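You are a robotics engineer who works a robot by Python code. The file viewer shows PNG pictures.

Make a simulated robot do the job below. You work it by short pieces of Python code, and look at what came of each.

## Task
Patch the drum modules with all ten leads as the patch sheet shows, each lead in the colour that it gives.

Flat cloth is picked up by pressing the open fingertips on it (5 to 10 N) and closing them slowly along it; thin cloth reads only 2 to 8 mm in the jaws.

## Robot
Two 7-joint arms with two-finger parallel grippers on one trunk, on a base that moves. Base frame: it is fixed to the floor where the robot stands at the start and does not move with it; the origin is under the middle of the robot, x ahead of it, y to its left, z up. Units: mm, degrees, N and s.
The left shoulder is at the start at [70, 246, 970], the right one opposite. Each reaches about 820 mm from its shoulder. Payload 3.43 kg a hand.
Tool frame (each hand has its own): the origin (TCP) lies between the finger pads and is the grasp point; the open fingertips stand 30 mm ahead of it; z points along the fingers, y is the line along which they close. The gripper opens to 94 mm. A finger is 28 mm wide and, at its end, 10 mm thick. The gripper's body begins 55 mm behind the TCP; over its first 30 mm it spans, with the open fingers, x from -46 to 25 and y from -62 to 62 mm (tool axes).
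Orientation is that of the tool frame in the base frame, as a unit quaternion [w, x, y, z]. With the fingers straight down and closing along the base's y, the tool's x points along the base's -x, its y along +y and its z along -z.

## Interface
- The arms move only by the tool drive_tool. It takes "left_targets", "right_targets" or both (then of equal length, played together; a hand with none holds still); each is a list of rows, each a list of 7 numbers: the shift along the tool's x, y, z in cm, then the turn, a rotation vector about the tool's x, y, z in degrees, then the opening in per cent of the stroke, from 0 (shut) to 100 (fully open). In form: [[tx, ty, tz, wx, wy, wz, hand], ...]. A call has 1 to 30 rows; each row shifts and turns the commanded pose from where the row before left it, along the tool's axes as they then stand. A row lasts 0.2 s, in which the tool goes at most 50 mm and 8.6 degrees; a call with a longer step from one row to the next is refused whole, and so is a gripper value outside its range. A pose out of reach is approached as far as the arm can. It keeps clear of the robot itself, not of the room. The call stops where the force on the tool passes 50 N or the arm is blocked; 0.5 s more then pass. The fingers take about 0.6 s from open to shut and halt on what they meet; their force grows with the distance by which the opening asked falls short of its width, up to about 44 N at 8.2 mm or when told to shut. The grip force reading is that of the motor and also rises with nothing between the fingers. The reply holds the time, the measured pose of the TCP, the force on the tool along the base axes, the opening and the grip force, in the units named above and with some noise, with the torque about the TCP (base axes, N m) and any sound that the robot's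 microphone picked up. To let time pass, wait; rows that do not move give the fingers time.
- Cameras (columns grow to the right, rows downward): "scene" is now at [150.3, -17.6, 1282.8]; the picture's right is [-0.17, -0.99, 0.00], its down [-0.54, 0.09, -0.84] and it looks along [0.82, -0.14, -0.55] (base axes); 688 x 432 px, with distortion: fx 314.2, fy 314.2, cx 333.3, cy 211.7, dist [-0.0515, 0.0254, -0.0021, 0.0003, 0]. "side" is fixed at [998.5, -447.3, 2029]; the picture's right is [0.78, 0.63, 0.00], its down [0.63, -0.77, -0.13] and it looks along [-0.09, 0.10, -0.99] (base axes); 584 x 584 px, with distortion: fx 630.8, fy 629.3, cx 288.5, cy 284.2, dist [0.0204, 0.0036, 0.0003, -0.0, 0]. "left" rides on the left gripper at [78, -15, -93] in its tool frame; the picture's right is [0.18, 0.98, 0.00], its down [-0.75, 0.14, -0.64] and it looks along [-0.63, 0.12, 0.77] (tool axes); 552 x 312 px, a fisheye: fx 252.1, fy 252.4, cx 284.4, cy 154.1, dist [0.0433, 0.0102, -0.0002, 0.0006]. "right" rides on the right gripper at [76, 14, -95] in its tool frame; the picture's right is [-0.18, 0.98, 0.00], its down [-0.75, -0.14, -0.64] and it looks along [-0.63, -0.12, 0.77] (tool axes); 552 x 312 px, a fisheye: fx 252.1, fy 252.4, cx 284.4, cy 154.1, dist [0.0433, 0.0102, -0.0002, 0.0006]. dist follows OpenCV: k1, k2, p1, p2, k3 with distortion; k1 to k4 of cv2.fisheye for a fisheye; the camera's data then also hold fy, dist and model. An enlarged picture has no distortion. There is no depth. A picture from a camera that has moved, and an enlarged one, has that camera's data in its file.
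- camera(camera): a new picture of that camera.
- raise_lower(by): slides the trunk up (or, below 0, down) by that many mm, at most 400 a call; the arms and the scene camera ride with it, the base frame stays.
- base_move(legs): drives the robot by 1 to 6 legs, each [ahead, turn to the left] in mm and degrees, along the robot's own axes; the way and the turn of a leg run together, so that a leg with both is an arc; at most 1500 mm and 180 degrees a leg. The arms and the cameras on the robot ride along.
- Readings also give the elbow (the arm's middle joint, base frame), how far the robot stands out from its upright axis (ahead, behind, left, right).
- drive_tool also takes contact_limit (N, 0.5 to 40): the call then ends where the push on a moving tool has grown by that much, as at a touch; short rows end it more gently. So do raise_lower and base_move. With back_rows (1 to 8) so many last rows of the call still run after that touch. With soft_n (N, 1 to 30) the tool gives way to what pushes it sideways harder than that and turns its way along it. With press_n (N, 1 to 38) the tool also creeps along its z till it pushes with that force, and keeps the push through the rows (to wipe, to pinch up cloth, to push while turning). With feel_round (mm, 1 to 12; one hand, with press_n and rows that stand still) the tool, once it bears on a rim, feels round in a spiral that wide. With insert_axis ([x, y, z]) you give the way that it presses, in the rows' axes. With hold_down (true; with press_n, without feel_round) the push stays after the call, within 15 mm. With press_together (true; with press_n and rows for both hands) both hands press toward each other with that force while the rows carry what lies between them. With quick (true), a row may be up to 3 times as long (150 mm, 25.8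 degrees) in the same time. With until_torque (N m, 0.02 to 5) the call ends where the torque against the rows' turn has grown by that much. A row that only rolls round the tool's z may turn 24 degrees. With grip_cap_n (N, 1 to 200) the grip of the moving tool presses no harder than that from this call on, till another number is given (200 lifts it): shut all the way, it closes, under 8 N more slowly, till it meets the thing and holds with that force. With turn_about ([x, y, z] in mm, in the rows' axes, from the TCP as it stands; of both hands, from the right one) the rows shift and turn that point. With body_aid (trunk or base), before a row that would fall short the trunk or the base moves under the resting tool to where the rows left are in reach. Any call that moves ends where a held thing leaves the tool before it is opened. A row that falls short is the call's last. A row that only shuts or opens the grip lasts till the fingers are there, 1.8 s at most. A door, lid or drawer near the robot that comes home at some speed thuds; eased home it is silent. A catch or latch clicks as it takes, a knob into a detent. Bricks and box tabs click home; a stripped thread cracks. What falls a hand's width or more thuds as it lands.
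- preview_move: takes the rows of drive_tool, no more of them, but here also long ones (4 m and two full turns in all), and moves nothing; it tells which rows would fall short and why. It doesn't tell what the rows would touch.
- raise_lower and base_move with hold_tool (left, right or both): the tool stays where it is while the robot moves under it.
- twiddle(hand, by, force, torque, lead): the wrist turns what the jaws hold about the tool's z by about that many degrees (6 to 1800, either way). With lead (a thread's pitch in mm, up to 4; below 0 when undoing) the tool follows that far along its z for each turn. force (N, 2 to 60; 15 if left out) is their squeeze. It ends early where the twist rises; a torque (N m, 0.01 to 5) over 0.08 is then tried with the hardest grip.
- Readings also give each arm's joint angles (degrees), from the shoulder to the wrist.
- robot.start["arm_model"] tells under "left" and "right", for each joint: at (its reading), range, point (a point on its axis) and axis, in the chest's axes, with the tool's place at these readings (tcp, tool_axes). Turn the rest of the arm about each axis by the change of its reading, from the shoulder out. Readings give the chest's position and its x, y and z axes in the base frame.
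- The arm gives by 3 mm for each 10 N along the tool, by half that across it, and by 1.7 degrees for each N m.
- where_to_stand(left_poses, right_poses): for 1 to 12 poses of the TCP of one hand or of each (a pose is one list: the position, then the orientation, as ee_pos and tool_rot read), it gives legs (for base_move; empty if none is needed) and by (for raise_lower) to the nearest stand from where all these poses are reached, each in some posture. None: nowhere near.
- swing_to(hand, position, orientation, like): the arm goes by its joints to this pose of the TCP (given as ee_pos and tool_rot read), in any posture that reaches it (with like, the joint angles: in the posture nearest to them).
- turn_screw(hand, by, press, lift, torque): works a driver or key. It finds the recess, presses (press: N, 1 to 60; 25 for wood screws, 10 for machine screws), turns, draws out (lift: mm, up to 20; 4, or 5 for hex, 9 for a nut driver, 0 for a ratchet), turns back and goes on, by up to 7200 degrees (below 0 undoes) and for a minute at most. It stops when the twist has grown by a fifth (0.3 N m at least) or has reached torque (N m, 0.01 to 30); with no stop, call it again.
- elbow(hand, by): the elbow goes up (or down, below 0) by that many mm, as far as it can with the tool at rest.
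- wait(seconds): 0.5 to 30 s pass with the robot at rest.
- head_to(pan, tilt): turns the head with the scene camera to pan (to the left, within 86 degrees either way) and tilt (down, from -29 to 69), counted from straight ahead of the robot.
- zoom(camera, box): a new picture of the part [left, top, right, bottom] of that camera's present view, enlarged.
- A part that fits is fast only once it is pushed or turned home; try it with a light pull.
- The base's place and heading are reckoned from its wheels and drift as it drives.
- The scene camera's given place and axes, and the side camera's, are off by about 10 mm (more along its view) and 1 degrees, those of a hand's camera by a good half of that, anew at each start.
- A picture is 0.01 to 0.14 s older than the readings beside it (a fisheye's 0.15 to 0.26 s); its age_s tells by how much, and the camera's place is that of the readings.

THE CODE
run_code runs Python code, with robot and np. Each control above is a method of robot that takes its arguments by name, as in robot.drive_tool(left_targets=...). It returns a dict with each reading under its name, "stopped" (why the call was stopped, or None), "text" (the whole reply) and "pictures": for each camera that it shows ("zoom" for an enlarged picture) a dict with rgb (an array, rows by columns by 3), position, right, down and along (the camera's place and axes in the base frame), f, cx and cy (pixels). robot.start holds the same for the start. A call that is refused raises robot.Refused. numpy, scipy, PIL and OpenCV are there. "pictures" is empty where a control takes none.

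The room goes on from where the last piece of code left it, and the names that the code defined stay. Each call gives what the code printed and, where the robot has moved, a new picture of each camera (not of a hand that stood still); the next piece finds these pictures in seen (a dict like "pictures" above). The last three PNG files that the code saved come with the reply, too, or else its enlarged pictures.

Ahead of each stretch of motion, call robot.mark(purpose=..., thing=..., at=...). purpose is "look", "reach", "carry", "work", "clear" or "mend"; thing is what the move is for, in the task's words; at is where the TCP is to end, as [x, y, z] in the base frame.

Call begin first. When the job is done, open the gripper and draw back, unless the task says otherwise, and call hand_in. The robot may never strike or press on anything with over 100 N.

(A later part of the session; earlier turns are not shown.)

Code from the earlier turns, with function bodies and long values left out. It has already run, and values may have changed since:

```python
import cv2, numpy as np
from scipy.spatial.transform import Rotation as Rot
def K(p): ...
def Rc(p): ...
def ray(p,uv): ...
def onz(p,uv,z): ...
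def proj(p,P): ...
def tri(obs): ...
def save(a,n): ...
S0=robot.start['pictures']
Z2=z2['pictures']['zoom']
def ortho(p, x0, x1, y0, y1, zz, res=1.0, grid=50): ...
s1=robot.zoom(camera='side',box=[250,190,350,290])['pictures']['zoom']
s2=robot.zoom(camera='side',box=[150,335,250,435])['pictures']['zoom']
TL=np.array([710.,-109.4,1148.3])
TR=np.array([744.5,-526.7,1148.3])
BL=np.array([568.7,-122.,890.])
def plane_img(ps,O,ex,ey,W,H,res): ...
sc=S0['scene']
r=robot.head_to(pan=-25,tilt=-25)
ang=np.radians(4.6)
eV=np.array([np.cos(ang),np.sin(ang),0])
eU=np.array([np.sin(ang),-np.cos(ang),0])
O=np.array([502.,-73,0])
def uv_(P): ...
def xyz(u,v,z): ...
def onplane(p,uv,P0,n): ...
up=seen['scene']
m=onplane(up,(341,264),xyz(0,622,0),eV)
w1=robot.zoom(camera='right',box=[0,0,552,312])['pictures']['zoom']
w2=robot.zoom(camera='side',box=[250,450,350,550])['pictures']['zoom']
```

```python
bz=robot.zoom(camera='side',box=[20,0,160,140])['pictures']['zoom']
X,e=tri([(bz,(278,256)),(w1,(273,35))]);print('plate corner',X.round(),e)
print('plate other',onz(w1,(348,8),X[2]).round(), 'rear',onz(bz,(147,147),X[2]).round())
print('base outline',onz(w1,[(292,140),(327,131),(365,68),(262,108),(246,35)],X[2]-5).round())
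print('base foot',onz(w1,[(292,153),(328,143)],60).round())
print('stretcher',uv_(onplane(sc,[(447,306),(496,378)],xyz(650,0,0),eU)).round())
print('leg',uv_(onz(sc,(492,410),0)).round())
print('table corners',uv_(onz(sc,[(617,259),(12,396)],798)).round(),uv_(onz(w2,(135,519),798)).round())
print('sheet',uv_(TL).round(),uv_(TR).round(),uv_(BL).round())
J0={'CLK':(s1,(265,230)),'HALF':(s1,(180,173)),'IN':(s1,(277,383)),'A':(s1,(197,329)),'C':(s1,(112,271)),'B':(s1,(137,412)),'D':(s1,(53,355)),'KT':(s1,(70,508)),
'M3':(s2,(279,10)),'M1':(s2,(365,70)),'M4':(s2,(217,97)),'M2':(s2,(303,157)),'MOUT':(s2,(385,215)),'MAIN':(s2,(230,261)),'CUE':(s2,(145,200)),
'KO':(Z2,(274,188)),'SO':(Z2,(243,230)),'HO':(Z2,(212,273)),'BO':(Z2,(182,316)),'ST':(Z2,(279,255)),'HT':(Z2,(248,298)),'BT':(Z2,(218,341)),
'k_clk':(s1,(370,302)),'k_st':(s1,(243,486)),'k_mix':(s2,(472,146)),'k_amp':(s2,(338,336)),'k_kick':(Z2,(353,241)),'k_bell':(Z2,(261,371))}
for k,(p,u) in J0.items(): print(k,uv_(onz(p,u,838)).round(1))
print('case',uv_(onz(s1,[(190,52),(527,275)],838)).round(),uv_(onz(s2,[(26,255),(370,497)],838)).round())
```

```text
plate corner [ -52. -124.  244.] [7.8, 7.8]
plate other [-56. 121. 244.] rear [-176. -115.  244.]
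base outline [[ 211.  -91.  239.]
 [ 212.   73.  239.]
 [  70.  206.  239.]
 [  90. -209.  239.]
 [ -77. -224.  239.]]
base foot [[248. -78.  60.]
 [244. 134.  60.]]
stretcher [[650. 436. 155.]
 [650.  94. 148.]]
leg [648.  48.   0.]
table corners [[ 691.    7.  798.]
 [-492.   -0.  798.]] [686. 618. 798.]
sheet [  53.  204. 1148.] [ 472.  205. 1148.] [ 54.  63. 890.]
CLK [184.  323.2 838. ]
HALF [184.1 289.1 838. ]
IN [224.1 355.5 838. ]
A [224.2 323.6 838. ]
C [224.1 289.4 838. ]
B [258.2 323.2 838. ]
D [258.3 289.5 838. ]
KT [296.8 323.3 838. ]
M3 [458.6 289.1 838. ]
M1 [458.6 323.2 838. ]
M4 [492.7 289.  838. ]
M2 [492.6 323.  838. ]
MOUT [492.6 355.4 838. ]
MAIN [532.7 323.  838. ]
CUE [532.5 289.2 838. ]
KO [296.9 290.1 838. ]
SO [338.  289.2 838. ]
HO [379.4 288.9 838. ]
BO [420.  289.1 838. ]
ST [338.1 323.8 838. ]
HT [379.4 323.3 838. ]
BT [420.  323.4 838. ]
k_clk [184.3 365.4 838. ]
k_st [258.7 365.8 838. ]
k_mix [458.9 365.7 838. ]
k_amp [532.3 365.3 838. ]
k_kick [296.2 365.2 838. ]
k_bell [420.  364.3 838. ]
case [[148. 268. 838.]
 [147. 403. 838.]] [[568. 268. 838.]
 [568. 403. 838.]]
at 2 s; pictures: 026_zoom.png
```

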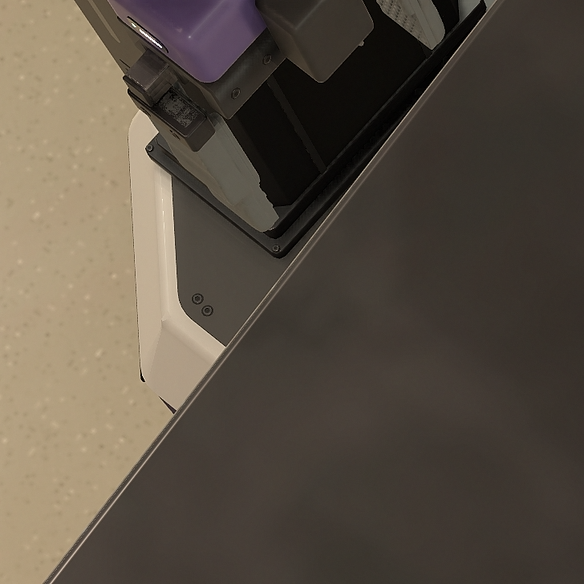

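```python
AM=robot.start['arm_model']
def rv(a,t):
    a=np.asarray(a,float);Kx=np.array([[0,-a[2],a[1]],[a[2],0,-a[0]],[-a[1],a[0],0]]);return np.eye(3)+np.sin(t)*Kx+(1-np.cos(t))*Kx@Kx
def unit(v): v=np.array(v,float);return v/np.linalg.norm(v)
class Arm:
    def __init__(s,h):
        m=AM[h];s.h=h;s.q0=np.radians(m['at']);s.lim=np.array(m['range'],float);s.p=np.array(m['point'],float);s.a=np.array([unit(x) for x in m['axis']])
        s.tcp=np.array(m['tcp'],float);s.R0=np.array(m['tool_axes'],float).T
        U,_,Vt=np.linalg.svd(s.R0);s.R0=U@Vt
        s.S=s.p[1];s.E=s.p[3];s.W=s.p[5];s.wt=s.R0.T@(s.W-s.tcp)
        s.Eu=s.S+s.a[2]*((s.E-s.S)@s.a[2]); s.Ef=s.W+s.a[4]*((s.E-s.W)@s.a[4])
    def fk(s,q):
        d=np.radians(q)-s.q0;R=np.eye(3);t=np.zeros(3);T=[]
        for i in range(7):
            Ri=rv(s.a[i],d[i]);t=t+R@(s.p[i]-Ri@s.p[i]);R=R@Ri;T.append((R,t))
        f=lambda i,P:T[i][0]@P+T[i][1]
        return dict(S=s.S,Eu=f(2,s.Eu),E=f(2,s.E),Ef=f(3,s.Ef),W=f(4,s.W),p=f(6,s.tcp),R=R@s.R0,a6=T[4][0]@s.a[5])
    @staticmethod
    def pk1(a,u,v):
        u=u-a*(a@u);v=v-a*(a@v);return np.arctan2(a@np.cross(u,v),u@v)
    def dec(s,i,R):
        a,b,c=s.a[i:i+3];v=R@c;ab=a@b
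        al=(ab*(b@c)-a@v)/(ab*ab-1);be=(ab*(a@v)-b@c)/(ab*ab-1);cr=np.cross(a,b)
        g=(1-al*al-be*be-2*al*be*ab)/(cr@cr)
        if g<0: return []
        out=[]
        for sg in(1,-1):
            z=al*a+be*b+sg*np.sqrt(g)*cr;t2=s.pk1(b,c,z);t1=s.pk1(a,z,v)
            R3=(rv(a,t1)@rv(b,t2)).T@R;w=unit(np.cross(c,b));t3=s.pk1(c,w,R3@w)
            q=(np.degrees(np.array([t1,t2,t3])+s.q0[i:i+3])+180)%360-180
            if np.all(q>s.lim[i:i+3,0])and np.all(q<s.lim[i:i+3,1]): out.append(q)
        return out
    def ik(s,p,R,psis):
        W=p+R@s.wt;d=W-s.S;D=np.linalg.norm(d);a=s.a[3]
        u=s.W-s.E;v=s.S-s.E;up=u-a*(a@u);vp=v-a*(a@v)
        c=(up@up+vp@vp-(D*D-(a@(u-v))**2))/(2*np.linalg.norm(up)*np.linalg.norm(vp))
        if abs(c)>1: return []
        t0=s.pk1(a,up,vp);out=[]
        for t in(t0+np.arccos(c),t0-np.arccos(c)):
            q4=(np.degrees(t+s.q0[3])+180)%360-180
            if not s.lim[3,0]<q4<s.lim[3,1]: continue
            R4=rv(a,t);d0=unit(s.E+R4@u-s.S);e0=s.Eu-s.S;e0=unit(e0-d0*(e0@d0));F0=np.c_[d0,e0,np.cross(d0,e0)]
            dn=d/D;e1=unit(np.array([0,0,1.])-dn*dn[2])
            for psi in psis:
                e=rv(dn,np.radians(psi)*(1 if s.h=='right' else -1))@e1;Rs=np.c_[dn,e,np.cross(dn,e)]@F0.T
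                for qs in s.dec(0,Rs):
                    for qw in s.dec(4,(Rs@R4).T@R@s.R0.T): out.append((psi,np.r_[qs,q4,qw]))
        return out
    def psi(s,q):
        f=s.fk(q);dn=unit(f['W']-s.S);e1=unit(np.array([0,0,1.])-dn*dn[2]);return np.degrees(s.pk1(dn,e1,f['Eu']-s.S))*(1 if s.h=='right' else -1)
ARM={h:Arm(h) for h in('left','right')}
for h in ARM:
    A_=ARM[h];q=AM[h]['at'];f=A_.fk(q);ps=A_.psi(q);print(h,ps,[x[1].round(1) for x in A_.ik(f['p'],f['R'],[ps])])
# table frame T: axes (v, -u, z) = same handedness as base; point (v,-u,z)
def T_(u,v,z): return np.array([v,-u,z],float)
def dT(az,el=0):  # az: 0=+v(back), 90=+u(right)
    a,e=np.radians([az,el]);return np.array([np.cos(a)*np.cos(e),-np.sin(a)*np.cos(e),np.sin(e)])
def Rplug(a,side,th):
    # a: plug axis toward pin; side: unit vector normal to a toward which the wrist leans
    t=np.radians(th);z=a*np.cos(t)-side*np.sin(t);x=a*np.sin(t)+side*np.cos(t);return np.c_[x,np.cross(z,x),z]
UP=np.array([0,0,1.])
GP=np.array([-10.5,0,27.3])
def pose_pick(u,v,az,th): R=Rplug(dT(az),UP,th);return T_(u,v,803)-R@GP,R
def pose_ins(u,v,az,th,h=0): R=Rplug(-UP,dT(az),th);return T_(u,v,858+h)-R@GP,R
def d_sheet(P):
    P=np.atleast_2d(P);u=-P[:,1];du=np.maximum(0,np.maximum(50-u,u-475))
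    a=np.array([63,890.]);b=np.array([207,1150.]);w=np.c_[P[:,0],P[:,2]]-a;t=np.clip(w@(b-a)/((b-a)@(b-a)),0,1)
    return np.hypot(np.linalg.norm(w-t[:,None]*(b-a),axis=1),du)
WALL=625
def clear(f,Rb,pb):
    g=lambda k:Rb@f[k]+pb
    S,Eu,Ef,W=g('S'),g('Eu'),g('Ef'),g('W');t=np.linspace(0,1,9)[:,None];p=g('p');z=Rb@f['R'][:,2]
    P=np.r_[S+(Eu-S)*t,Ef+(W-Ef)*t,W+(p-z*70-W)*t];r=np.r_[np.full(9,66.),np.linspace(66,52,9),np.full(9,56.)]
    return min((d_sheet(P)-r).min(),(WALL-P[:,0]-r).min()+15,(P[:18,2]-r[:18]-850).min()+15)
def stand(uc,vc,hd,zc): return rv(UP,np.radians(hd)),T_(uc,vc,zc)
def best(h,st,p,R,psis=range(-40,121,10)):
    Rb,pb=st;A_=ARM[h];o=[]
    for ps,q in A_.ik(Rb.T@(p-pb),Rb.T@R,psis):
        m=np.minimum(q-A_.lim[:,0],A_.lim[:,1]-q).min()
        if m>4:o.append((round(clear(A_.fk(q),Rb,pb)),ps,q.round()))
    return sorted(o,key=lambda x:-x[0])
sd=S0['side']
tips={'Y1':[(453,75),(352,226)],'B1':[(484,51),(383,201)],'Y2':[(463,104),(358,259)],'R1':[(463,153),(337,296)],'R2':[(441,205),(331,366)],'R3':[(387,248),(277,411)],'R4':[(381,314),(269,486)],'B2':[(394,331),(283,506)],'B3':[(84,343),(251,460)],'B4':[(61,360),(229,477)]}
for k,t in tips.items(): print(k,uv_(onz(sd,t,803))[:,:2].round().tolist())
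print('collets',uv_(onz(sd,[(409,304),(311,393)],808)).round().tolist())
```

```text
left 3.593506752649472 [array([164.1,   3. ,   1.7,  97.2,  18.9, -79.2,  24.7]), array([164.1,   3. ,   1.7,  97.2, 153.9,  79.2, 159.7])]
right 59.439687989293255 [array([ 163.8,   47.1,   51.8,  111.3,   -0.7, -119.3,   90.8]), array([ 163.8,   47.1,   51.8,  111.3,   98.3,  119.3, -170.2]), array([ -16.2,  132.9, -128.2,  111.3,   -0.7, -119.3,   90.8]), array([ -16.2,  132.9, -128.2,  111.3,   98.3,  119.3, -170.2])]
Y1 [[-272.0, 401.0], [108.0, 408.0]]
B1 [[-352.0, 426.0], [30.0, 430.0]]
Y2 [[-231.0, 452.0], [156.0, 454.0]]
R1 [[-144.0, 508.0], [241.0, 462.0]]
R2 [[-28.0, 530.0], [360.0, 528.0]]
R3 [[106.0, 489.0], [489.0, 491.0]]
R4 [[222.0, 552.0], [611.0, 557.0]]
B2 [[235.0, 591.0], [626.0, 600.0]]
B3 [[594.0, 110.0], [592.0, 502.0]]
B4 [[645.0, 94.0], [641.0, 486.0]]
collets [[175.0, 585.0, 808.0], [425.0, 525.0, 808.0]]
at 2 s; pictures: none, as the robot has not moved
```

```python
JK={k:uv_(onz(p,u,838))[:2] for k,(p,u) in J0.items()}
def sc_(h,st,pr):
    b=best(h,st,*pr,psis=range(-30,121,15));return '%4d/%3d'%b[0][:2] if b else '    -   '
picks={'Y1r':(76,408,90),'B1r':(0,430,90),'Y2r':(124,454,90),'R1l':(-112,505,-90),'R1r':(210,462,90),'R2l':(4,530,-90),'R2r':(328,528,90),'R3l':(138,489,-90),'R3r':(457,491,90),'R4l':(254,552,-90),'R4r':(580,557,90),'B2l':(267,591,-65),'B3b':(592,470,0),'B4b':(641,454,0),'B3f':(594,142,180)}
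for st_ in [(300,-60,0,1255),(300,0,0,1255),(250,-30,0,1255),(300,-30,20,1255)]:
    st=stand(*st_);print(st_)
    for h in('left','right'):
        print(' ',h,'picks',{k:sc_(h,st,pose_pick(*v,33)).strip() for k,v in picks.items()})
        for az in(-60,-30,0,30,60):
            print('   az',az,[sc_(h,st,pose_ins(*JK[j],az,32)) for j in('CLK','C','KO','HO','M3','M4','MAIN')])
```

```text
(300, -60, 0, 1255)
  left picks {'Y1r': '43/-15', 'B1r': '43/-15', 'Y2r': '43/  0', 'R1l': '28/ 90', 'R1r': '43/ 30', 'R2l': '-45/-15', 'R2r': '-21/  0', 'R3l': '-', 'R3r': '-37/ 30', 'R4l': '-', 'R4r': '-', 'B2l': '-', 'B3b': '-', 'B4b': '-', 'B3f': '-'}
   az -60 ['  91/  0', '  73/ 15', '  75/ 30', '  74/ 45', '  68/ 45', '  63/ 45', '  23/ 60']
   az -30 [' 107/  0', '  96/ 15', '  92/ 15', '  83/ 30', '  50/ 45', '  -6/ 75', '    -   ']
   az 0 [' 101/  0', ' 101/ 15', '  82/ 30', '  49/ 45', '    -   ', '    -   ', '    -   ']
   az 30 ['  96/ 15', '  88/ 30', '  57/ 45', '  -8/ 75', '    -   ', '    -   ', '    -   ']
   az 60 ['  88/ 30', '  71/ 45', '  60/ 45', '    -   ', '    -   ', '    -   ', '    -   ']
  right picks {'Y1r': '-', 'B1r': '-', 'Y2r': '-', 'R1l': '-', 'R1r': '-', 'R2l': '-', 'R2r': '-', 'R3l': '-30/105', 'R3r': '-', 'R4l': '-', 'R4r': '-', 'B2l': '25/ 75', 'B3b': '43/-30', 'B4b': '43/-15', 'B3f': '43/-30'}
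   az -60 ['    -   ', '    -   ', '  36/ 60', '  72/ 45', '  74/ 45', '  78/105', ' 102/ 90']
   az -30 ['    -   ', '  -7/ 75', '  60/ 45', '  93/ 30', '  98/ 90', ' 107/ 90', ' 133/ 90']
   az 0 [' -15/ 75', '  51/ 45', '  85/ 30', ' 102/ 30', ' 123/ 90', ' 136/ 90', ' 137/ 45']
   az 30 ['  66/ 30', '  87/ 30', '  97/ 30', ' 111/ 90', ' 140/ 90', ' 150/ 60', ' 150/ 45']
   az 60 ['  86/ 30', '  75/ 45', '  83/ 90', ' 104/ 90', ' 141/ 75', ' 150/ 45', ' 150/ 15']
(300, 0, 0, 1255)
  left picks {'Y1r': '43/-30', 'B1r': '43/-15', 'Y2r': '43/-15', 'R1l': '43/  0', 'R1r': '43/-15', 'R2l': '30/  0', 'R2r': '33/  0', 'R3l': '15/ 30', 'R3r': '21/ 30', 'R4l': '-', 'R4r': '-', 'B2l': '-', 'B3b': '-', 'B4b': '-', 'B3f': '-'}
   az -60 ['  92/-15', '  91/  0', '  91/ 15', '  83/ 30', '  65/ 45', '  63/ 45', '  36/ 60']
   az -30 ['  90/  0', '  92/  0', '  88/ 15', '  77/ 30', '  57/ 45', '  34/ 60', ' -36/105']
   az 0 ['  89/  0', '  87/ 15', '  76/ 30', '  57/ 45', '   9/ 75', '    -   ', '    -   ']
   az 30 ['  85/ 15', '  78/ 30', '  60/ 45', '  33/ 60', '    -   ', '    -   ', '    -   ']
   az 60 ['  79/ 30', '  80/ 30', '  42/ 60', ' -39/105', '    -   ', '    -   ', '    -   ']
  right picks {'Y1r': '-', 'B1r': '-', 'Y2r': '-', 'R1l': '-', 'R1r': '-', 'R2l': '-', 'R2r': '-', 'R3l': '28/ 30', 'R3r': '11/ 45', 'R4l': '32/ 15', 'R4r': '27/ 30', 'B2l': '25/  0', 'B3b': '43/-30', 'B4b': '43/-15', 'B3f': '43/-30'}
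   az -60 ['    -   ', ' -11/ 90', '  48/ 60', '  85/ 30', '  95/ 30', '  99/ 45', ' 105/ 45']
   az -30 ['    -   ', '  36/ 60', '  67/ 45', '  88/ 30', ' 100/ 15', ' 106/ 60', ' 111/ 60']
   az 0 ['  34/ 60', '  63/ 45', '  84/ 30', '  97/ 15', ' 110/ 60', ' 115/ 60', ' 117/ 60']
   az 30 ['  74/ 30', '  84/ 30', '  96/ 15', ' 108/ 60', ' 119/ 75', ' 121/ 60', ' 121/ 45']
   az 60 ['  85/ 30', '  93/ 30', ' 100/ 75', ' 114/ 90', ' 121/ 45', ' 121/ 30', ' 121/ 30']
(250, -30, 0, 1255)
  left picks {'Y1r': '43/-30', 'B1r': '43/-30', 'Y2r': '43/-15', 'R1l': '43/ 30', 'R1r': '43/-15', 'R2l': '-5/ 15', 'R2r': '8/ 90', 'R3l': '-', 'R3r': '-38/ 60', 'R4l': '-', 'R4r': '-', 'B2l': '-', 'B3b': '-', 'B4b': '-', 'B3f': '-'}
   az -60 [' 111/ 90', '  86/ 90', '  89/ 45', '  81/ 30', '  62/ 45', '  35/ 60', ' -48/105']
   az -30 [' 101/  0', ' 101/ 15', '  86/ 30', '  60/ 45', '   3/ 75', '    -   ', '    -   ']
   az 0 ['  92/ 15', '  94/ 15', '  74/ 30', '  24/ 60', '    -   ', '    -   ', '    -   ']
   az 30 ['  79/ 30', '  79/ 30', '  32/ 60', '    -   ', '    -   ', '    -   ', '    -   ']
   az 60 ['  81/ 30', '  65/ 45', '   7/ 75', '    -   ', '    -   ', '    -   ', '    -   ']
  right picks {'Y1r': '-', 'B1r': '-', 'Y2r': '-', 'R1l': '-', 'R1r': '-', 'R2l': '-', 'R2r': '-', 'R3l': '22/ 15', 'R3r': '12/ 15', 'R4l': '2/  0', 'R4r': '-9/  0', 'B2l': '25/  0', 'B3b': '43/-15', 'B4b': '43/-15', 'B3f': '43/-30'}
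   az -60 [' -47/105', '  35/ 60', '  67/ 45', '  84/ 30', '  87/ 45', '  85/ 30', ' 104/ 15']
   az -30 ['  21/ 60', '  57/ 45', '  82/ 30', '  98/ 15', ' 104/  0', ' 104/  0', ' 103/ 30']
   az 0 ['  49/ 45', '  77/ 30', '  94/ 15', ' 102/  0', ' 104/ 30', ' 111/ 60', ' 112/ 60']
   az 30 ['  76/ 30', '  96/ 15', ' 102/  0', ' 104/  0', ' 118/ 75', ' 123/ 75', ' 123/ 75']
   az 60 ['  97/ 15', '  86/ 30', '  85/ 30', '  99/ 90', ' 130/ 90', ' 132/ 75', ' 131/ 75']
(300, -30, 20, 1255)
  left picks {'Y1r': '43/  0', 'B1r': '43/  0', 'Y2r': '43/ 30', 'R1l': '-', 'R1r': '43/ 75', 'R2l': '-', 'R2r': '-', 'R3l': '-', 'R3r': '-', 'R4l': '-', 'R4r': '-', 'B2l': '-', 'B3b': '-', 'B4b': '-', 'B3f': '-'}
   az -60 ['  70/ 90', '  48/ 15', '  47/ 30', '  31/ 60', ' -39/ 90', '    -   ', '    -   ']
   az -30 ['  74/ 15', '  62/ 30', '  51/ 45', '  -8/ 75', '    -   ', '    -   ', '    -   ']
   az 0 ['  64/ 30', '  53/ 45', '  -7/ 75', '    -   ', '    -   ', '    -   ', '    -   ']
   az 30 ['  28/ 60', '  29/ 60', '    -   ', '    -   ', '    -   ', '    -   ', '    -   ']
   az 60 ['  31/ 60', '   0/ 75', '    -   ', '    -   ', '    -   ', '    -   ', '    -   ']
  right picks {'Y1r': '-', 'B1r': '-', 'Y2r': '-', 'R1l': '-', 'R1r': '-', 'R2l': '6/ 15', 'R2r': '-', 'R3l': '43/-15', 'R3r': '42/  0', 'R4l': '32/-30', 'R4r': '27/-30', 'B2l': '25/-30', 'B3b': '43/-30', 'B4b': '43/-30', 'B3f': '43/-30'}
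   az -60 ['  47/ 45', '  61/ 30', '  69/ 15', '  70/ 15', '  72/  0', '  72/  0', '  72/  0']
   az -30 ['  55/ 30', '  67/ 15', '  68/ 15', '  71/  0', '  71/-15', '  72/  0', '  73/ 15']
   az 0 ['  65/ 15', '  67/ 15', '  71/  0', '  71/-15', '  73/ 15', '  74/ 15', '  74/ 15']
   az 30 ['  69/  0', '  71/  0', '  71/  0', '  72/  0', '  74/ 15', '  74/ 15', '  74/  0']
   az 60 ['  72/  0', '  72/  0', '  72/-15', '  74/ 30', '  74/  0', '  74/  0', '  74/  0']
at 2 s; pictures: none, as the robot has not moved
```

```python
def brief(r,h=None):
    ks=['stopped']
    for s in([h] if h else['left','right']): ks+=[s+'_ee_pos',s+'_force',s+'_width',s+'_finger_force',s+'_joint angles']
    print({k:r.get(k) for k in ks}); 
    extra=[l for l in r['text'].split('\n') if not any(l.startswith(x) for x in('left_','right_','clock','trunk t','robot x','stands','chest','head pan'))]
    if extra: print('   ',extra)
robot.mark(purpose='reach',thing='drum modules',at=[373,-202,1328])
r=robot.head_to(pan=0,tilt=68)
r=robot.raise_lower(by=286)
print(r['text'])
```

```text
clock: 7.8
left_ee_pos: [498.1, 250.7, 1232.6]
left_tool_rot: [0.0, 0.0, 1.0, 0.0]
left_force: [-0.1, 0.0, 0.6]
left_wrist_torque: [-0.01, 0.03, -0.01]
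left_width: 93.8
left_finger_force: 0.0
left_joint angles: [164.1, 3.0, 1.7, 97.0, 18.9, -79.5, 24.8]
left_elbow: [176.0, 258.6, 1521.7]
right_ee_pos: [374.0, -201.6, 1326.4]
right_tool_rot: [-0.001, 0.0, 1.0, 0.0]
right_force: [-0.2, -0.9, 0.5]
right_wrist_torque: [0.0, 0.0, 0.0]
right_width: 94.1
right_finger_force: 0.1
right_joint angles: [163.7, 47.0, 51.9, 111.2, 98.2, 119.5, -170.3]
right_elbow: [146.7, -440.1, 1455.4]
trunk travel left (down, up): [-836.0, 4.0]
robot x, y, heading: [-0.5, 2.3, -0.1]
stands out: [553.0, 272.0, 312.0, 521.0]
chest position: [0.8, -0.2, 1253.5]
chest axes: [[1.0, 0.0, -0.0003], [0.0, 1.0, 0.0], [0.0003, 0.0, 1.0]]
head pan, tilt: [0.0, 68.1]
at 8 s; pictures: scene, right, left, side
```

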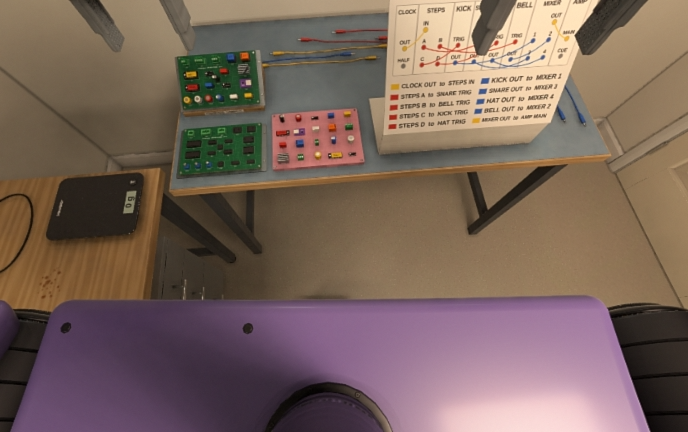

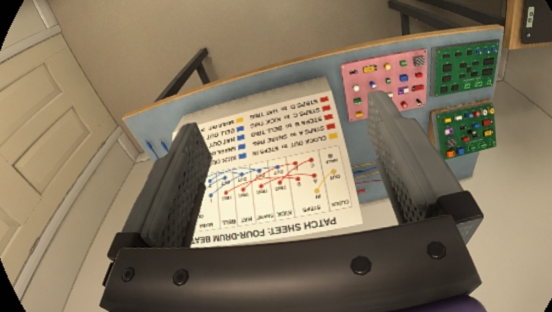

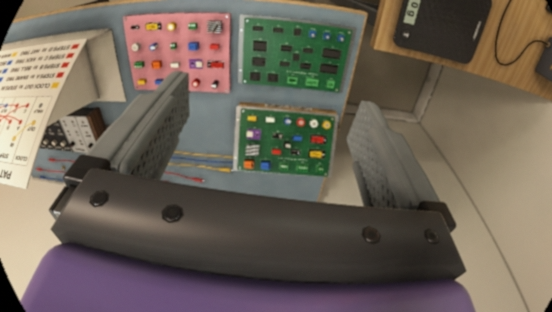

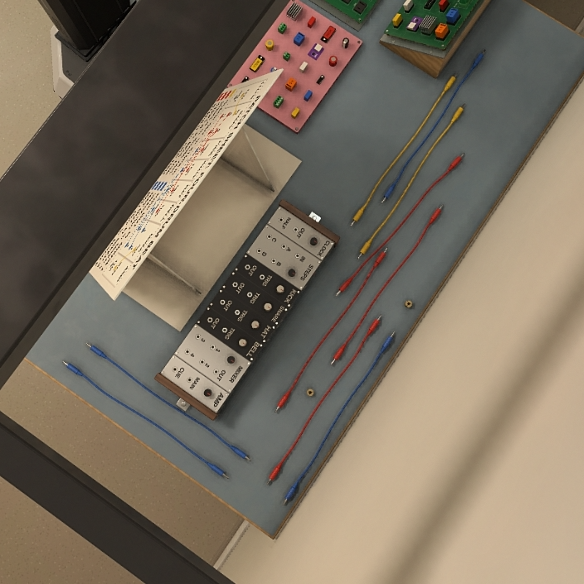

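```python
p=seen['scene'];print({k:v for k,v in p.items() if k!='rgb'})
for zz in(1300,1320,1340): print(zz,onz(p,[(50,300),(330,299),(602,297),(12,425),(645,425)],zz).round().tolist())
SH=robot.zoom(camera='scene',box=[370,0,600,150])['pictures']['zoom']
w=robot.zoom(camera='right',box=[0,0,552,312])['pictures']['zoom']
w=robot.zoom(camera='left',box=[0,0,552,312])['pictures']['zoom']
```

```text
{'position': array([ 1.1290e+02, -1.0000e-01,  1.5157e+03]), 'right': array([ 8.e-04, -1.e+00,  0.e+00]), 'down': array([-9.279e-01, -7.000e-04, -3.728e-01]), 'along': array([ 3.728e-01,  3.000e-04, -9.279e-01]), 'f': 314.2, 'cx': 333.3, 'cy': 211.7, 'fy': 314.2, 'dist': array([-0.0515,  0.0254, -0.0021,  0.0003,  0.    ]), 'model': 'radial', 'age_s': 0.043}
1300 [[134.0, 193.0, 1300.0], [137.0, 2.0, 1300.0], [137.0, -183.0, 1300.0], [63.0, 190.0, 1300.0], [63.0, -184.0, 1300.0]]
1320 [[132.0, 175.0, 1320.0], [134.0, 2.0, 1320.0], [134.0, -166.0, 1320.0], [68.0, 172.0, 1320.0], [68.0, -167.0, 1320.0]]
1340 [[130.0, 157.0, 1340.0], [132.0, 2.0, 1340.0], [132.0, -149.0, 1340.0], [72.0, 155.0, 1340.0], [72.0, -150.0, 1340.0]]
at 8 s; pictures: 030_zoom.png, 031_zoom.png, 032_zoom.png
```

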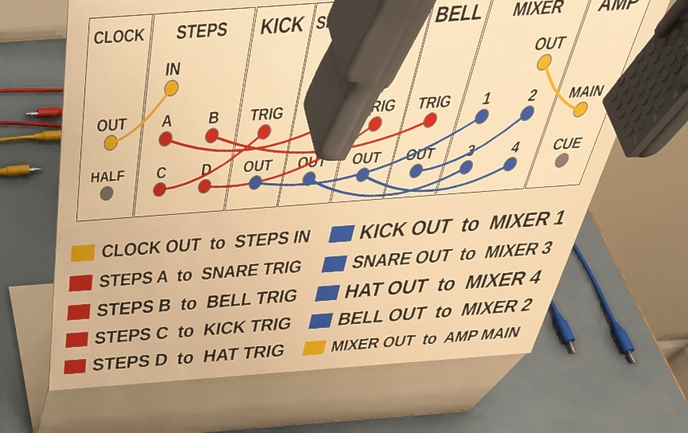

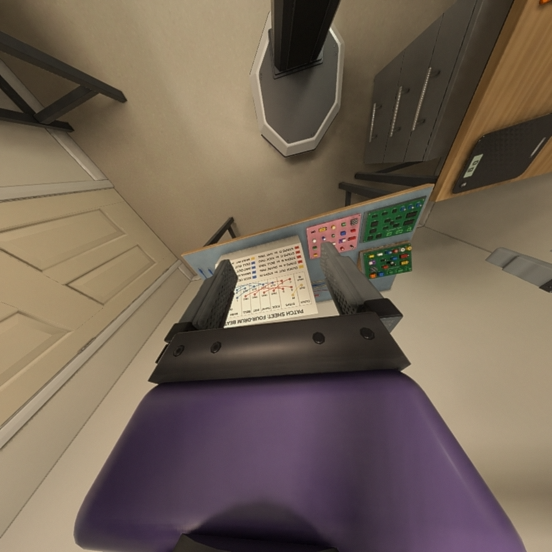

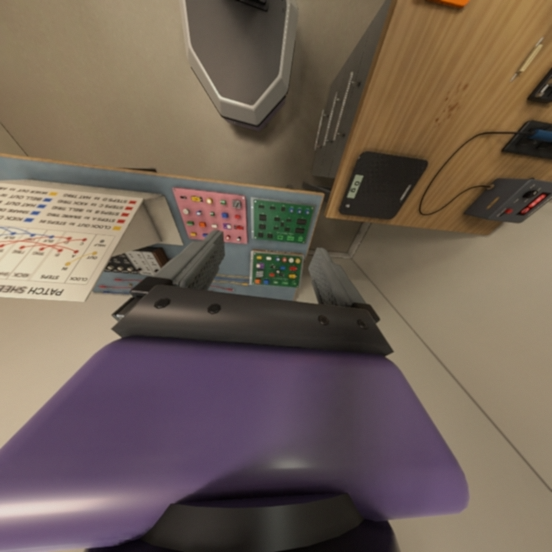

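```python
from scipy.optimize import least_squares
def simlegs(p,legs):
    x,y,h=p
    for d,t in legs:
        n=50
        for i in range(n):
            h+=t/n/2;x+=d/n*np.cos(np.radians(h));y+=d/n*np.sin(np.radians(h));h+=t/n/2
    return np.array([x,y,h])
goal=xyz(303,-110,0);gh=4.6+2
mk=lambda v:[[60,v[0]],[v[1],0],[130,gh+0.1-v[0]]]
s_=least_squares(lambda v:(simlegs((-0.5,2.3,-0.1),mk(v))[:2]-goal[:2]),[-50,400]);legs=np.round(mk(s_.x),1).tolist();print(legs,goal)
robot.mark(purpose='reach',thing='drum modules',at=[float(goal[0]+395),float(goal[1]-157),1326])
r=robot.base_move(legs=legs)
print(r['text'])
```

```text
[[60.0, -51.3], [400.8, 0.0], [130.0, 58.0]] [ 416.65459744 -383.84588185    0.        ]
clock: 15.4
left_ee_pos: [883.6, -86.5, 1234.2]
left_tool_rot: [0.0, -0.052, 0.999, 0.0]
left_force: [-0.2, 1.0, 0.6]
left_wrist_torque: [0.0, 0.04, 0.04]
left_width: 93.8
left_finger_force: 0.1
left_joint angles: [164.2, 3.0, 1.7, 97.0, 19.0, -79.6, 24.8]
left_elbow: [561.2, -107.6, 1526.1]
right_ee_pos: [806.3, -548.2, 1327.5]
right_tool_rot: [0.0, -0.051, 0.999, 0.0]
right_force: [-0.1, 0.0, 0.5]
right_wrist_torque: [0.0, 0.03, 0.04]
right_width: 94.1
right_finger_force: 0.1
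right_joint angles: [163.8, 47.0, 51.9, 111.0, 98.2, 119.7, -170.4]
right_elbow: [605.8, -810.4, 1456.3]
trunk travel left (down, up): [-834.0, 6.0]
robot x, y, heading: [415.5, -384.7, 6.0]
stands out: [552.0, 272.0, 312.0, 521.0]
chest position: [413.7, -386.0, 1254.5]
chest axes: [[0.9946, 0.1033, 0.0002], [-0.1033, 0.9946, 0.0004], [-0.0001, -0.0004, 1.0]]
head pan, tilt: [0.0, 68.1]
at 15 s; pictures: scene, right, left, side
```

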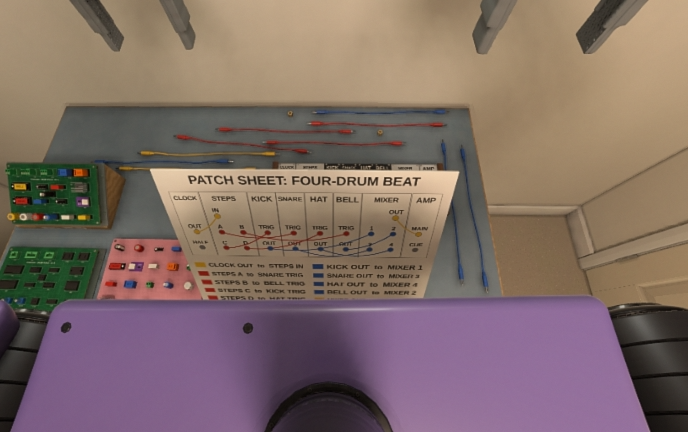

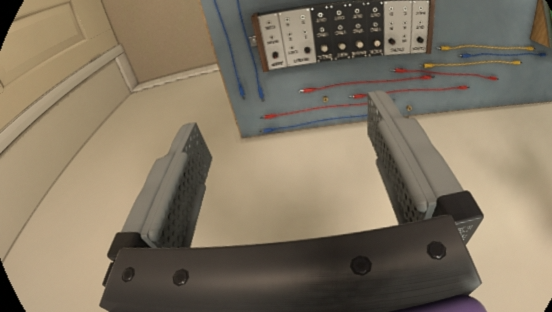

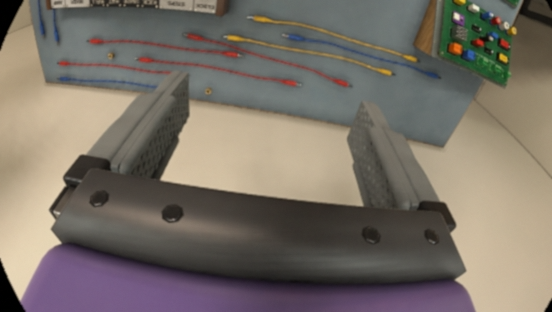

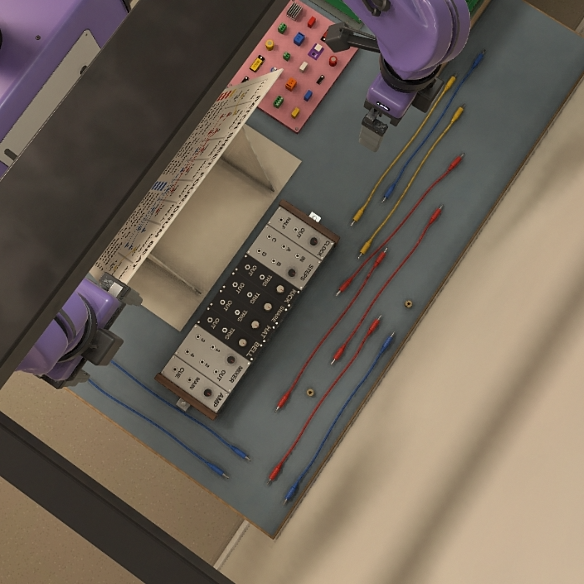

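```python
p=seen['scene']
print('sheet corners',uv_(onz(p,[(150,169),(460,171)],1148)).round().tolist())
print('table back',uv_(onz(p,[(66,107),(470,109)],798)).round().tolist())
c1=robot.zoom(camera='side',box=[0,0,130,180])['pictures']['zoom']
c2=robot.zoom(camera='right',box=[170,30,290,150])['pictures']['zoom']
c3=robot.zoom(camera='right',box=[245,0,440,110])['pictures']['zoom']
```

```text
sheet corners [[49.0, 203.0, 1148.0], [467.0, 210.0, 1148.0]]
table back [[-495.0, 598.0, 798.0], [680.0, 614.0, 798.0]]
at 15 s; pictures: 035_zoom.png, 036_zoom.png, 037_zoom.png
```

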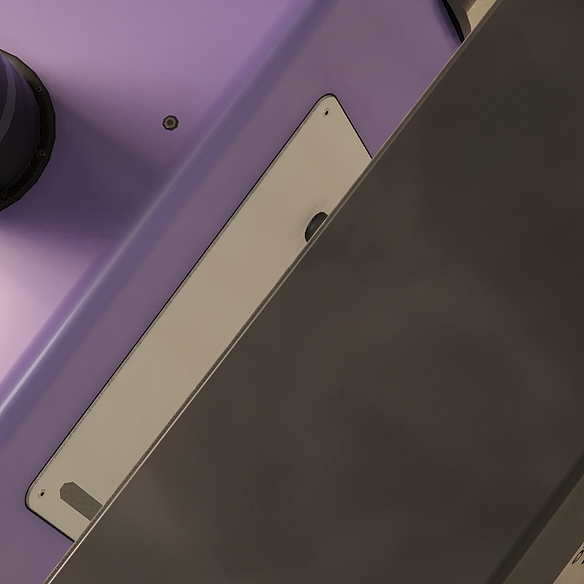

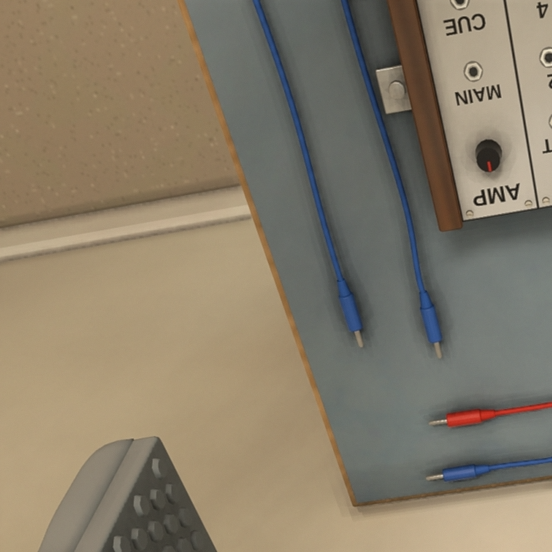

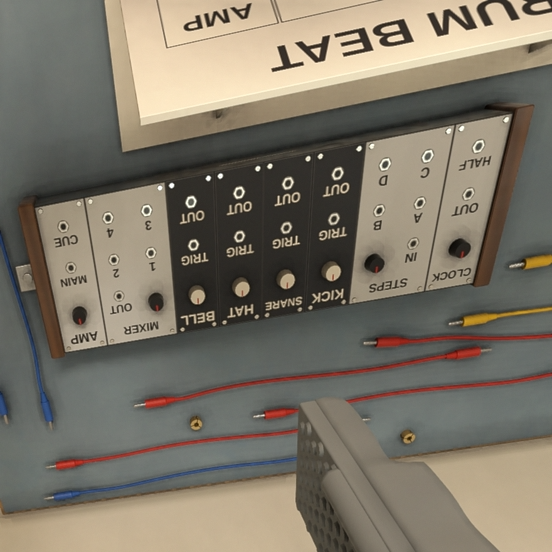

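```python
robot.mark(purpose='reach',thing='drum modules',at=[916,-537,1327])
r=robot.base_move(legs=[[110,0]])
brief(r)
r=robot.head_to(pan=0,tilt=56)
print(r['text'])
```

```text
{'stopped': None, 'left_ee_pos': [993.6, -74.4, 1233.0], 'left_force': [-0.4, 0.1, 0.5], 'left_width': 93.8, 'left_finger_force': 0.1, 'left_joint angles': [164.2, 3.0, 1.7, 97.0, 19.0, -79.6, 24.8], 'right_ee_pos': [916.0, -535.3, 1327.8], 'right_force': [-0.1, -0.1, -0.4], 'right_width': 94.1, 'right_finger_force': 0.1, 'right_joint angles': [163.8, 47.0, 51.9, 111.1, 98.2, 119.7, -170.4]}
clock: 18.6
left_ee_pos: [993.5, -73.6, 1233.7]
left_tool_rot: [0.0, -0.052, 0.999, 0.0]
left_force: [0.1, 0.0, 0.7]
left_wrist_torque: [0.0, 0.0, 0.0]
left_width: 93.8
left_finger_force: 0.0
left_joint angles: [164.2, 3.0, 1.7, 97.0, 19.0, -79.6, 24.8]
left_elbow: [672.1, -96.8, 1525.1]
right_ee_pos: [916.0, -536.2, 1328.0]
right_tool_rot: [0.0, -0.051, 0.999, 0.0]
right_force: [-0.3, -0.2, 0.2]
right_wrist_torque: [0.0, -0.01, -0.02]
right_width: 94.1
right_finger_force: 0.1
right_joint angles: [163.8, 47.0, 51.9, 111.0, 98.2, 119.7, -170.4]
right_elbow: [717.5, -799.9, 1457.5]
trunk travel left (down, up): [-834.0, 6.0]
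robot x, y, heading: [525.2, -373.3, 5.7]
stands out: [552.0, 272.0, 312.0, 521.0]
chest position: [524.9, -374.1, 1254.6]
chest axes: [[0.9947, 0.1027, 0.0002], [-0.1027, 0.9947, 0.0001], [-0.0001, -0.0001, 1.0]]
head pan, tilt: [0.0, 56.1]
at 19 s; pictures: scene, right, left, side
```

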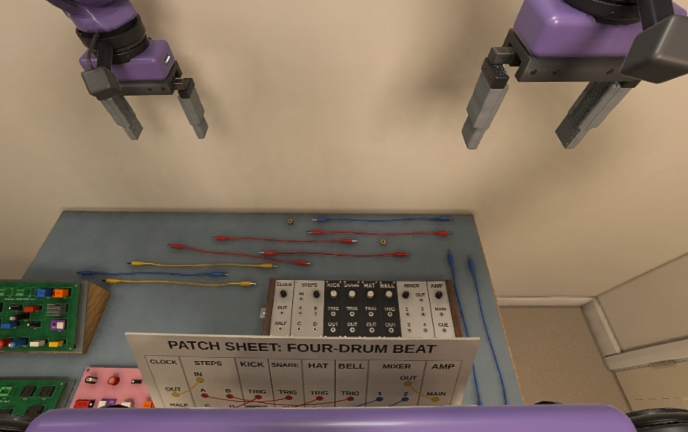

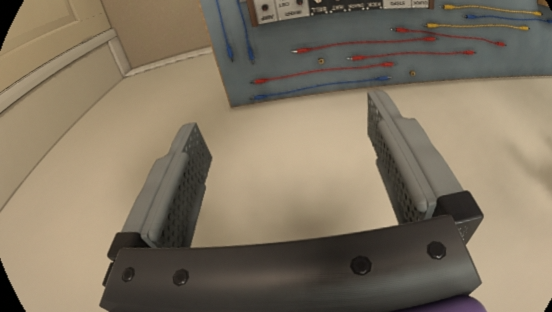

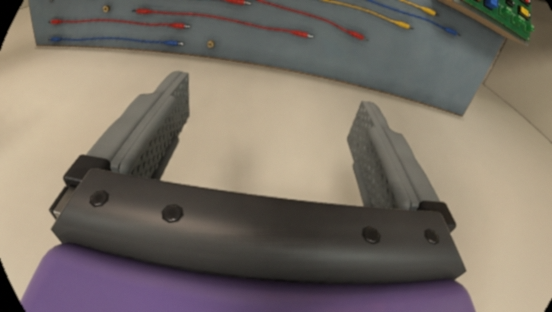

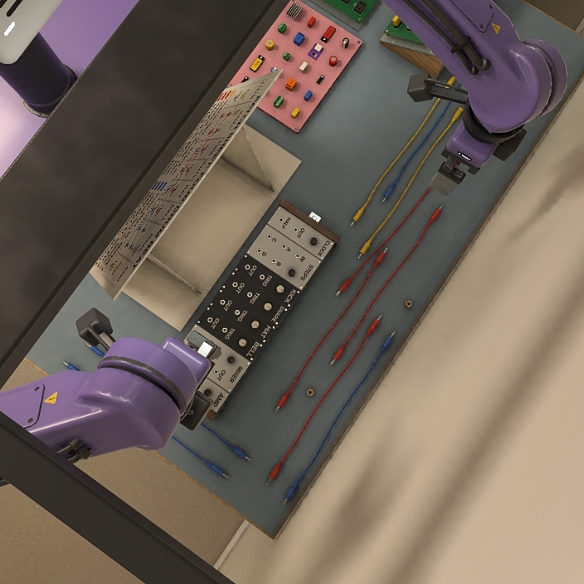

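```python
STATE=r
def zm(cam,box): return robot.zoom(camera=cam,box=[float(x) for x in box])['pictures']['zoom']
def Rq(q): return Rot.from_quat([q[1],q[2],q[3],q[0]]).as_matrix()
def tool(h,r=None):
    r=r or STATE;return np.array(r[h+'_ee_pos'],float),Rq(r[h+'_tool_rot'])
e1=zm('scene',[255,270,370,342]);e2=zm('scene',[350,270,465,342])
f1=zm('scene',[100,80,215,152]);f2=zm('scene',[455,75,600,166])
hl1=zm('left',[130,55,230,155]);hl2=zm('left',[320,85,420,185])
hr1=zm('right',[145,105,245,205]);hr2=zm('right',[335,75,435,175])
print({k:v for k,v in hl1.items() if k!='rgb'});print({k:v for k,v in seen['left'].items() if k!='rgb'})
save(np.vstack([np.hstack([e1['rgb'],e2['rgb']])[:430],np.hstack([f1['rgb'][:430],f2['rgb'][:430]])]),'a.png')
save(np.vstack([np.hstack([hl1['rgb'],hl2['rgb']]),np.hstack([hr1['rgb'],hr2['rgb']])]),'b.png')
print(e1['rgb'].shape,e2['rgb'].shape,f1['rgb'].shape,f2['rgb'].shape,hl1['rgb'].shape)
```

```text
{'position': array([ 916.3,  -97.1, 1327.3]), 'right': array([-2.836e-01,  9.590e-01, -3.000e-04]), 'down': array([0.7353, 0.2177, 0.6418]), 'along': array([ 0.6155,  0.1818, -0.7668]), 'f': 1093.2, 'cx': 791.1, 'cy': 527.3, 'age_s': 0.169}
{'position': array([ 916.3,  -97.1, 1327.3]), 'right': array([-2.836e-01,  9.590e-01, -3.000e-04]), 'down': array([0.7353, 0.2177, 0.6418]), 'along': array([ 0.6155,  0.1818, -0.7668]), 'f': 252.1, 'cx': 284.4, 'cy': 154.1, 'fy': 252.4, 'dist': array([ 0.0433,  0.0102, -0.0002,  0.0006]), 'model': 'fisheye', 'age_s': 0.169}
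(433, 688, 3) (433, 688, 3) (433, 688, 3) (433, 688, 3) (552, 552, 3)
at 19 s; pictures: a.png, b.png
```

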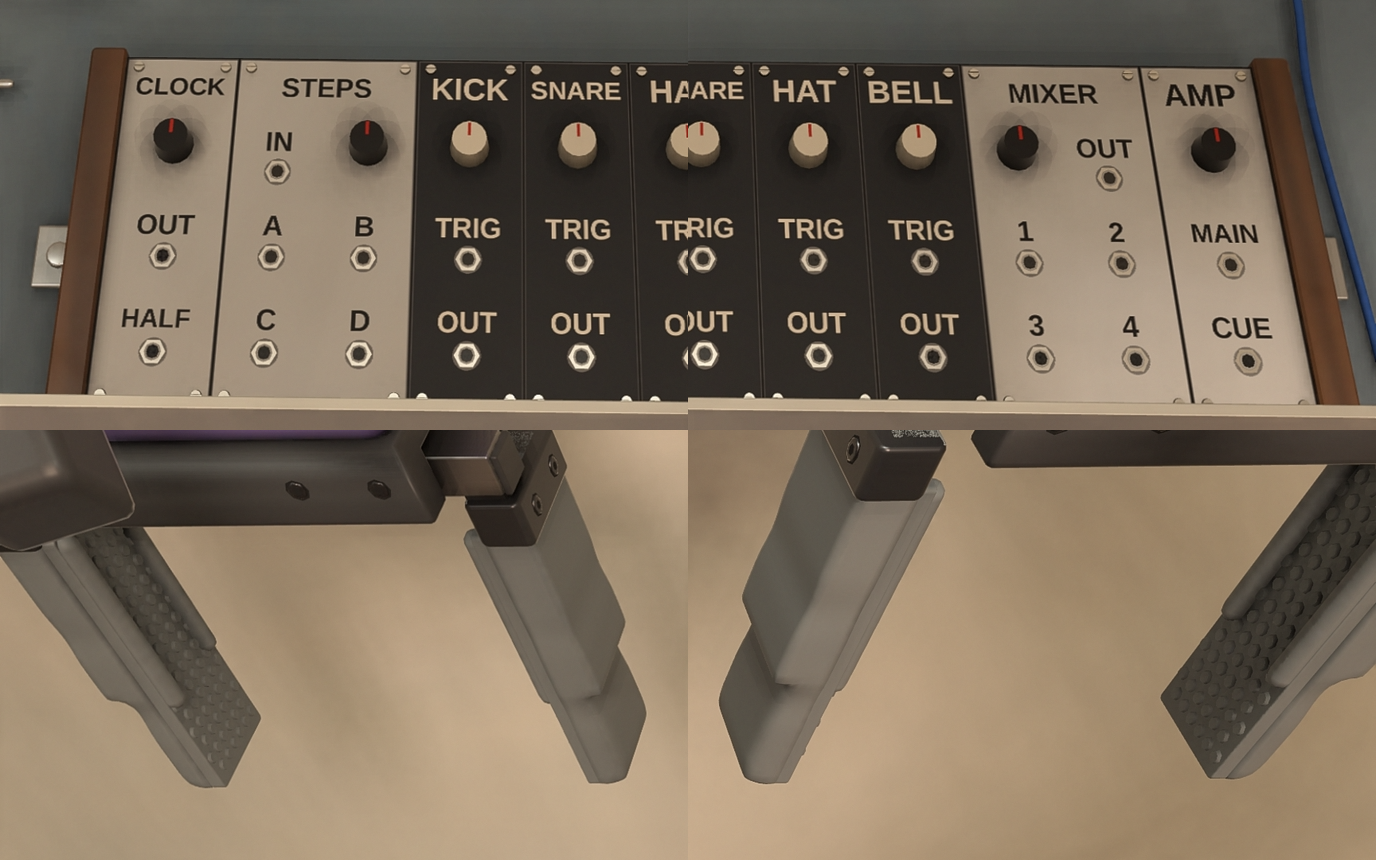

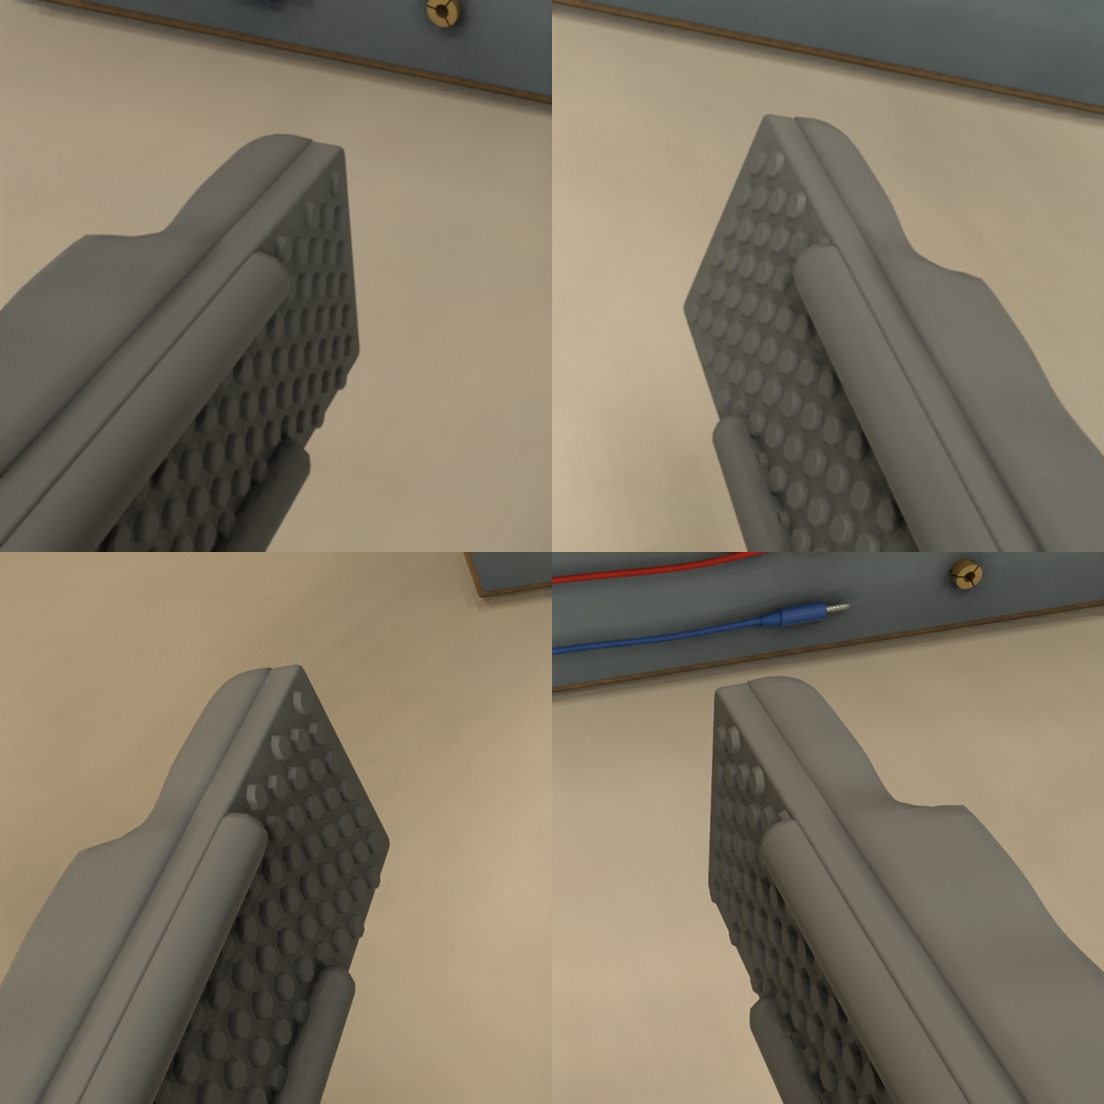

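```python
hl3=zm('left',[30,0,225,60]);hl4=zm('left',[240,0,480,125])
hr3=zm('right',[220,0,340,115]);hr4=zm('right',[340,0,545,95])
e3=zm('scene',[280,200,480,275]);e4=zm('scene',[55,200,300,295])
save(np.vstack([np.hstack([hl3['rgb'],hl4['rgb']]),np.hstack([hr3['rgb'],hr4['rgb']])]),'a.png')
save(np.hstack([e3['rgb'],e4['rgb']]),'b.png')
```

```text
at 19 s; pictures: a.png, b.png
```

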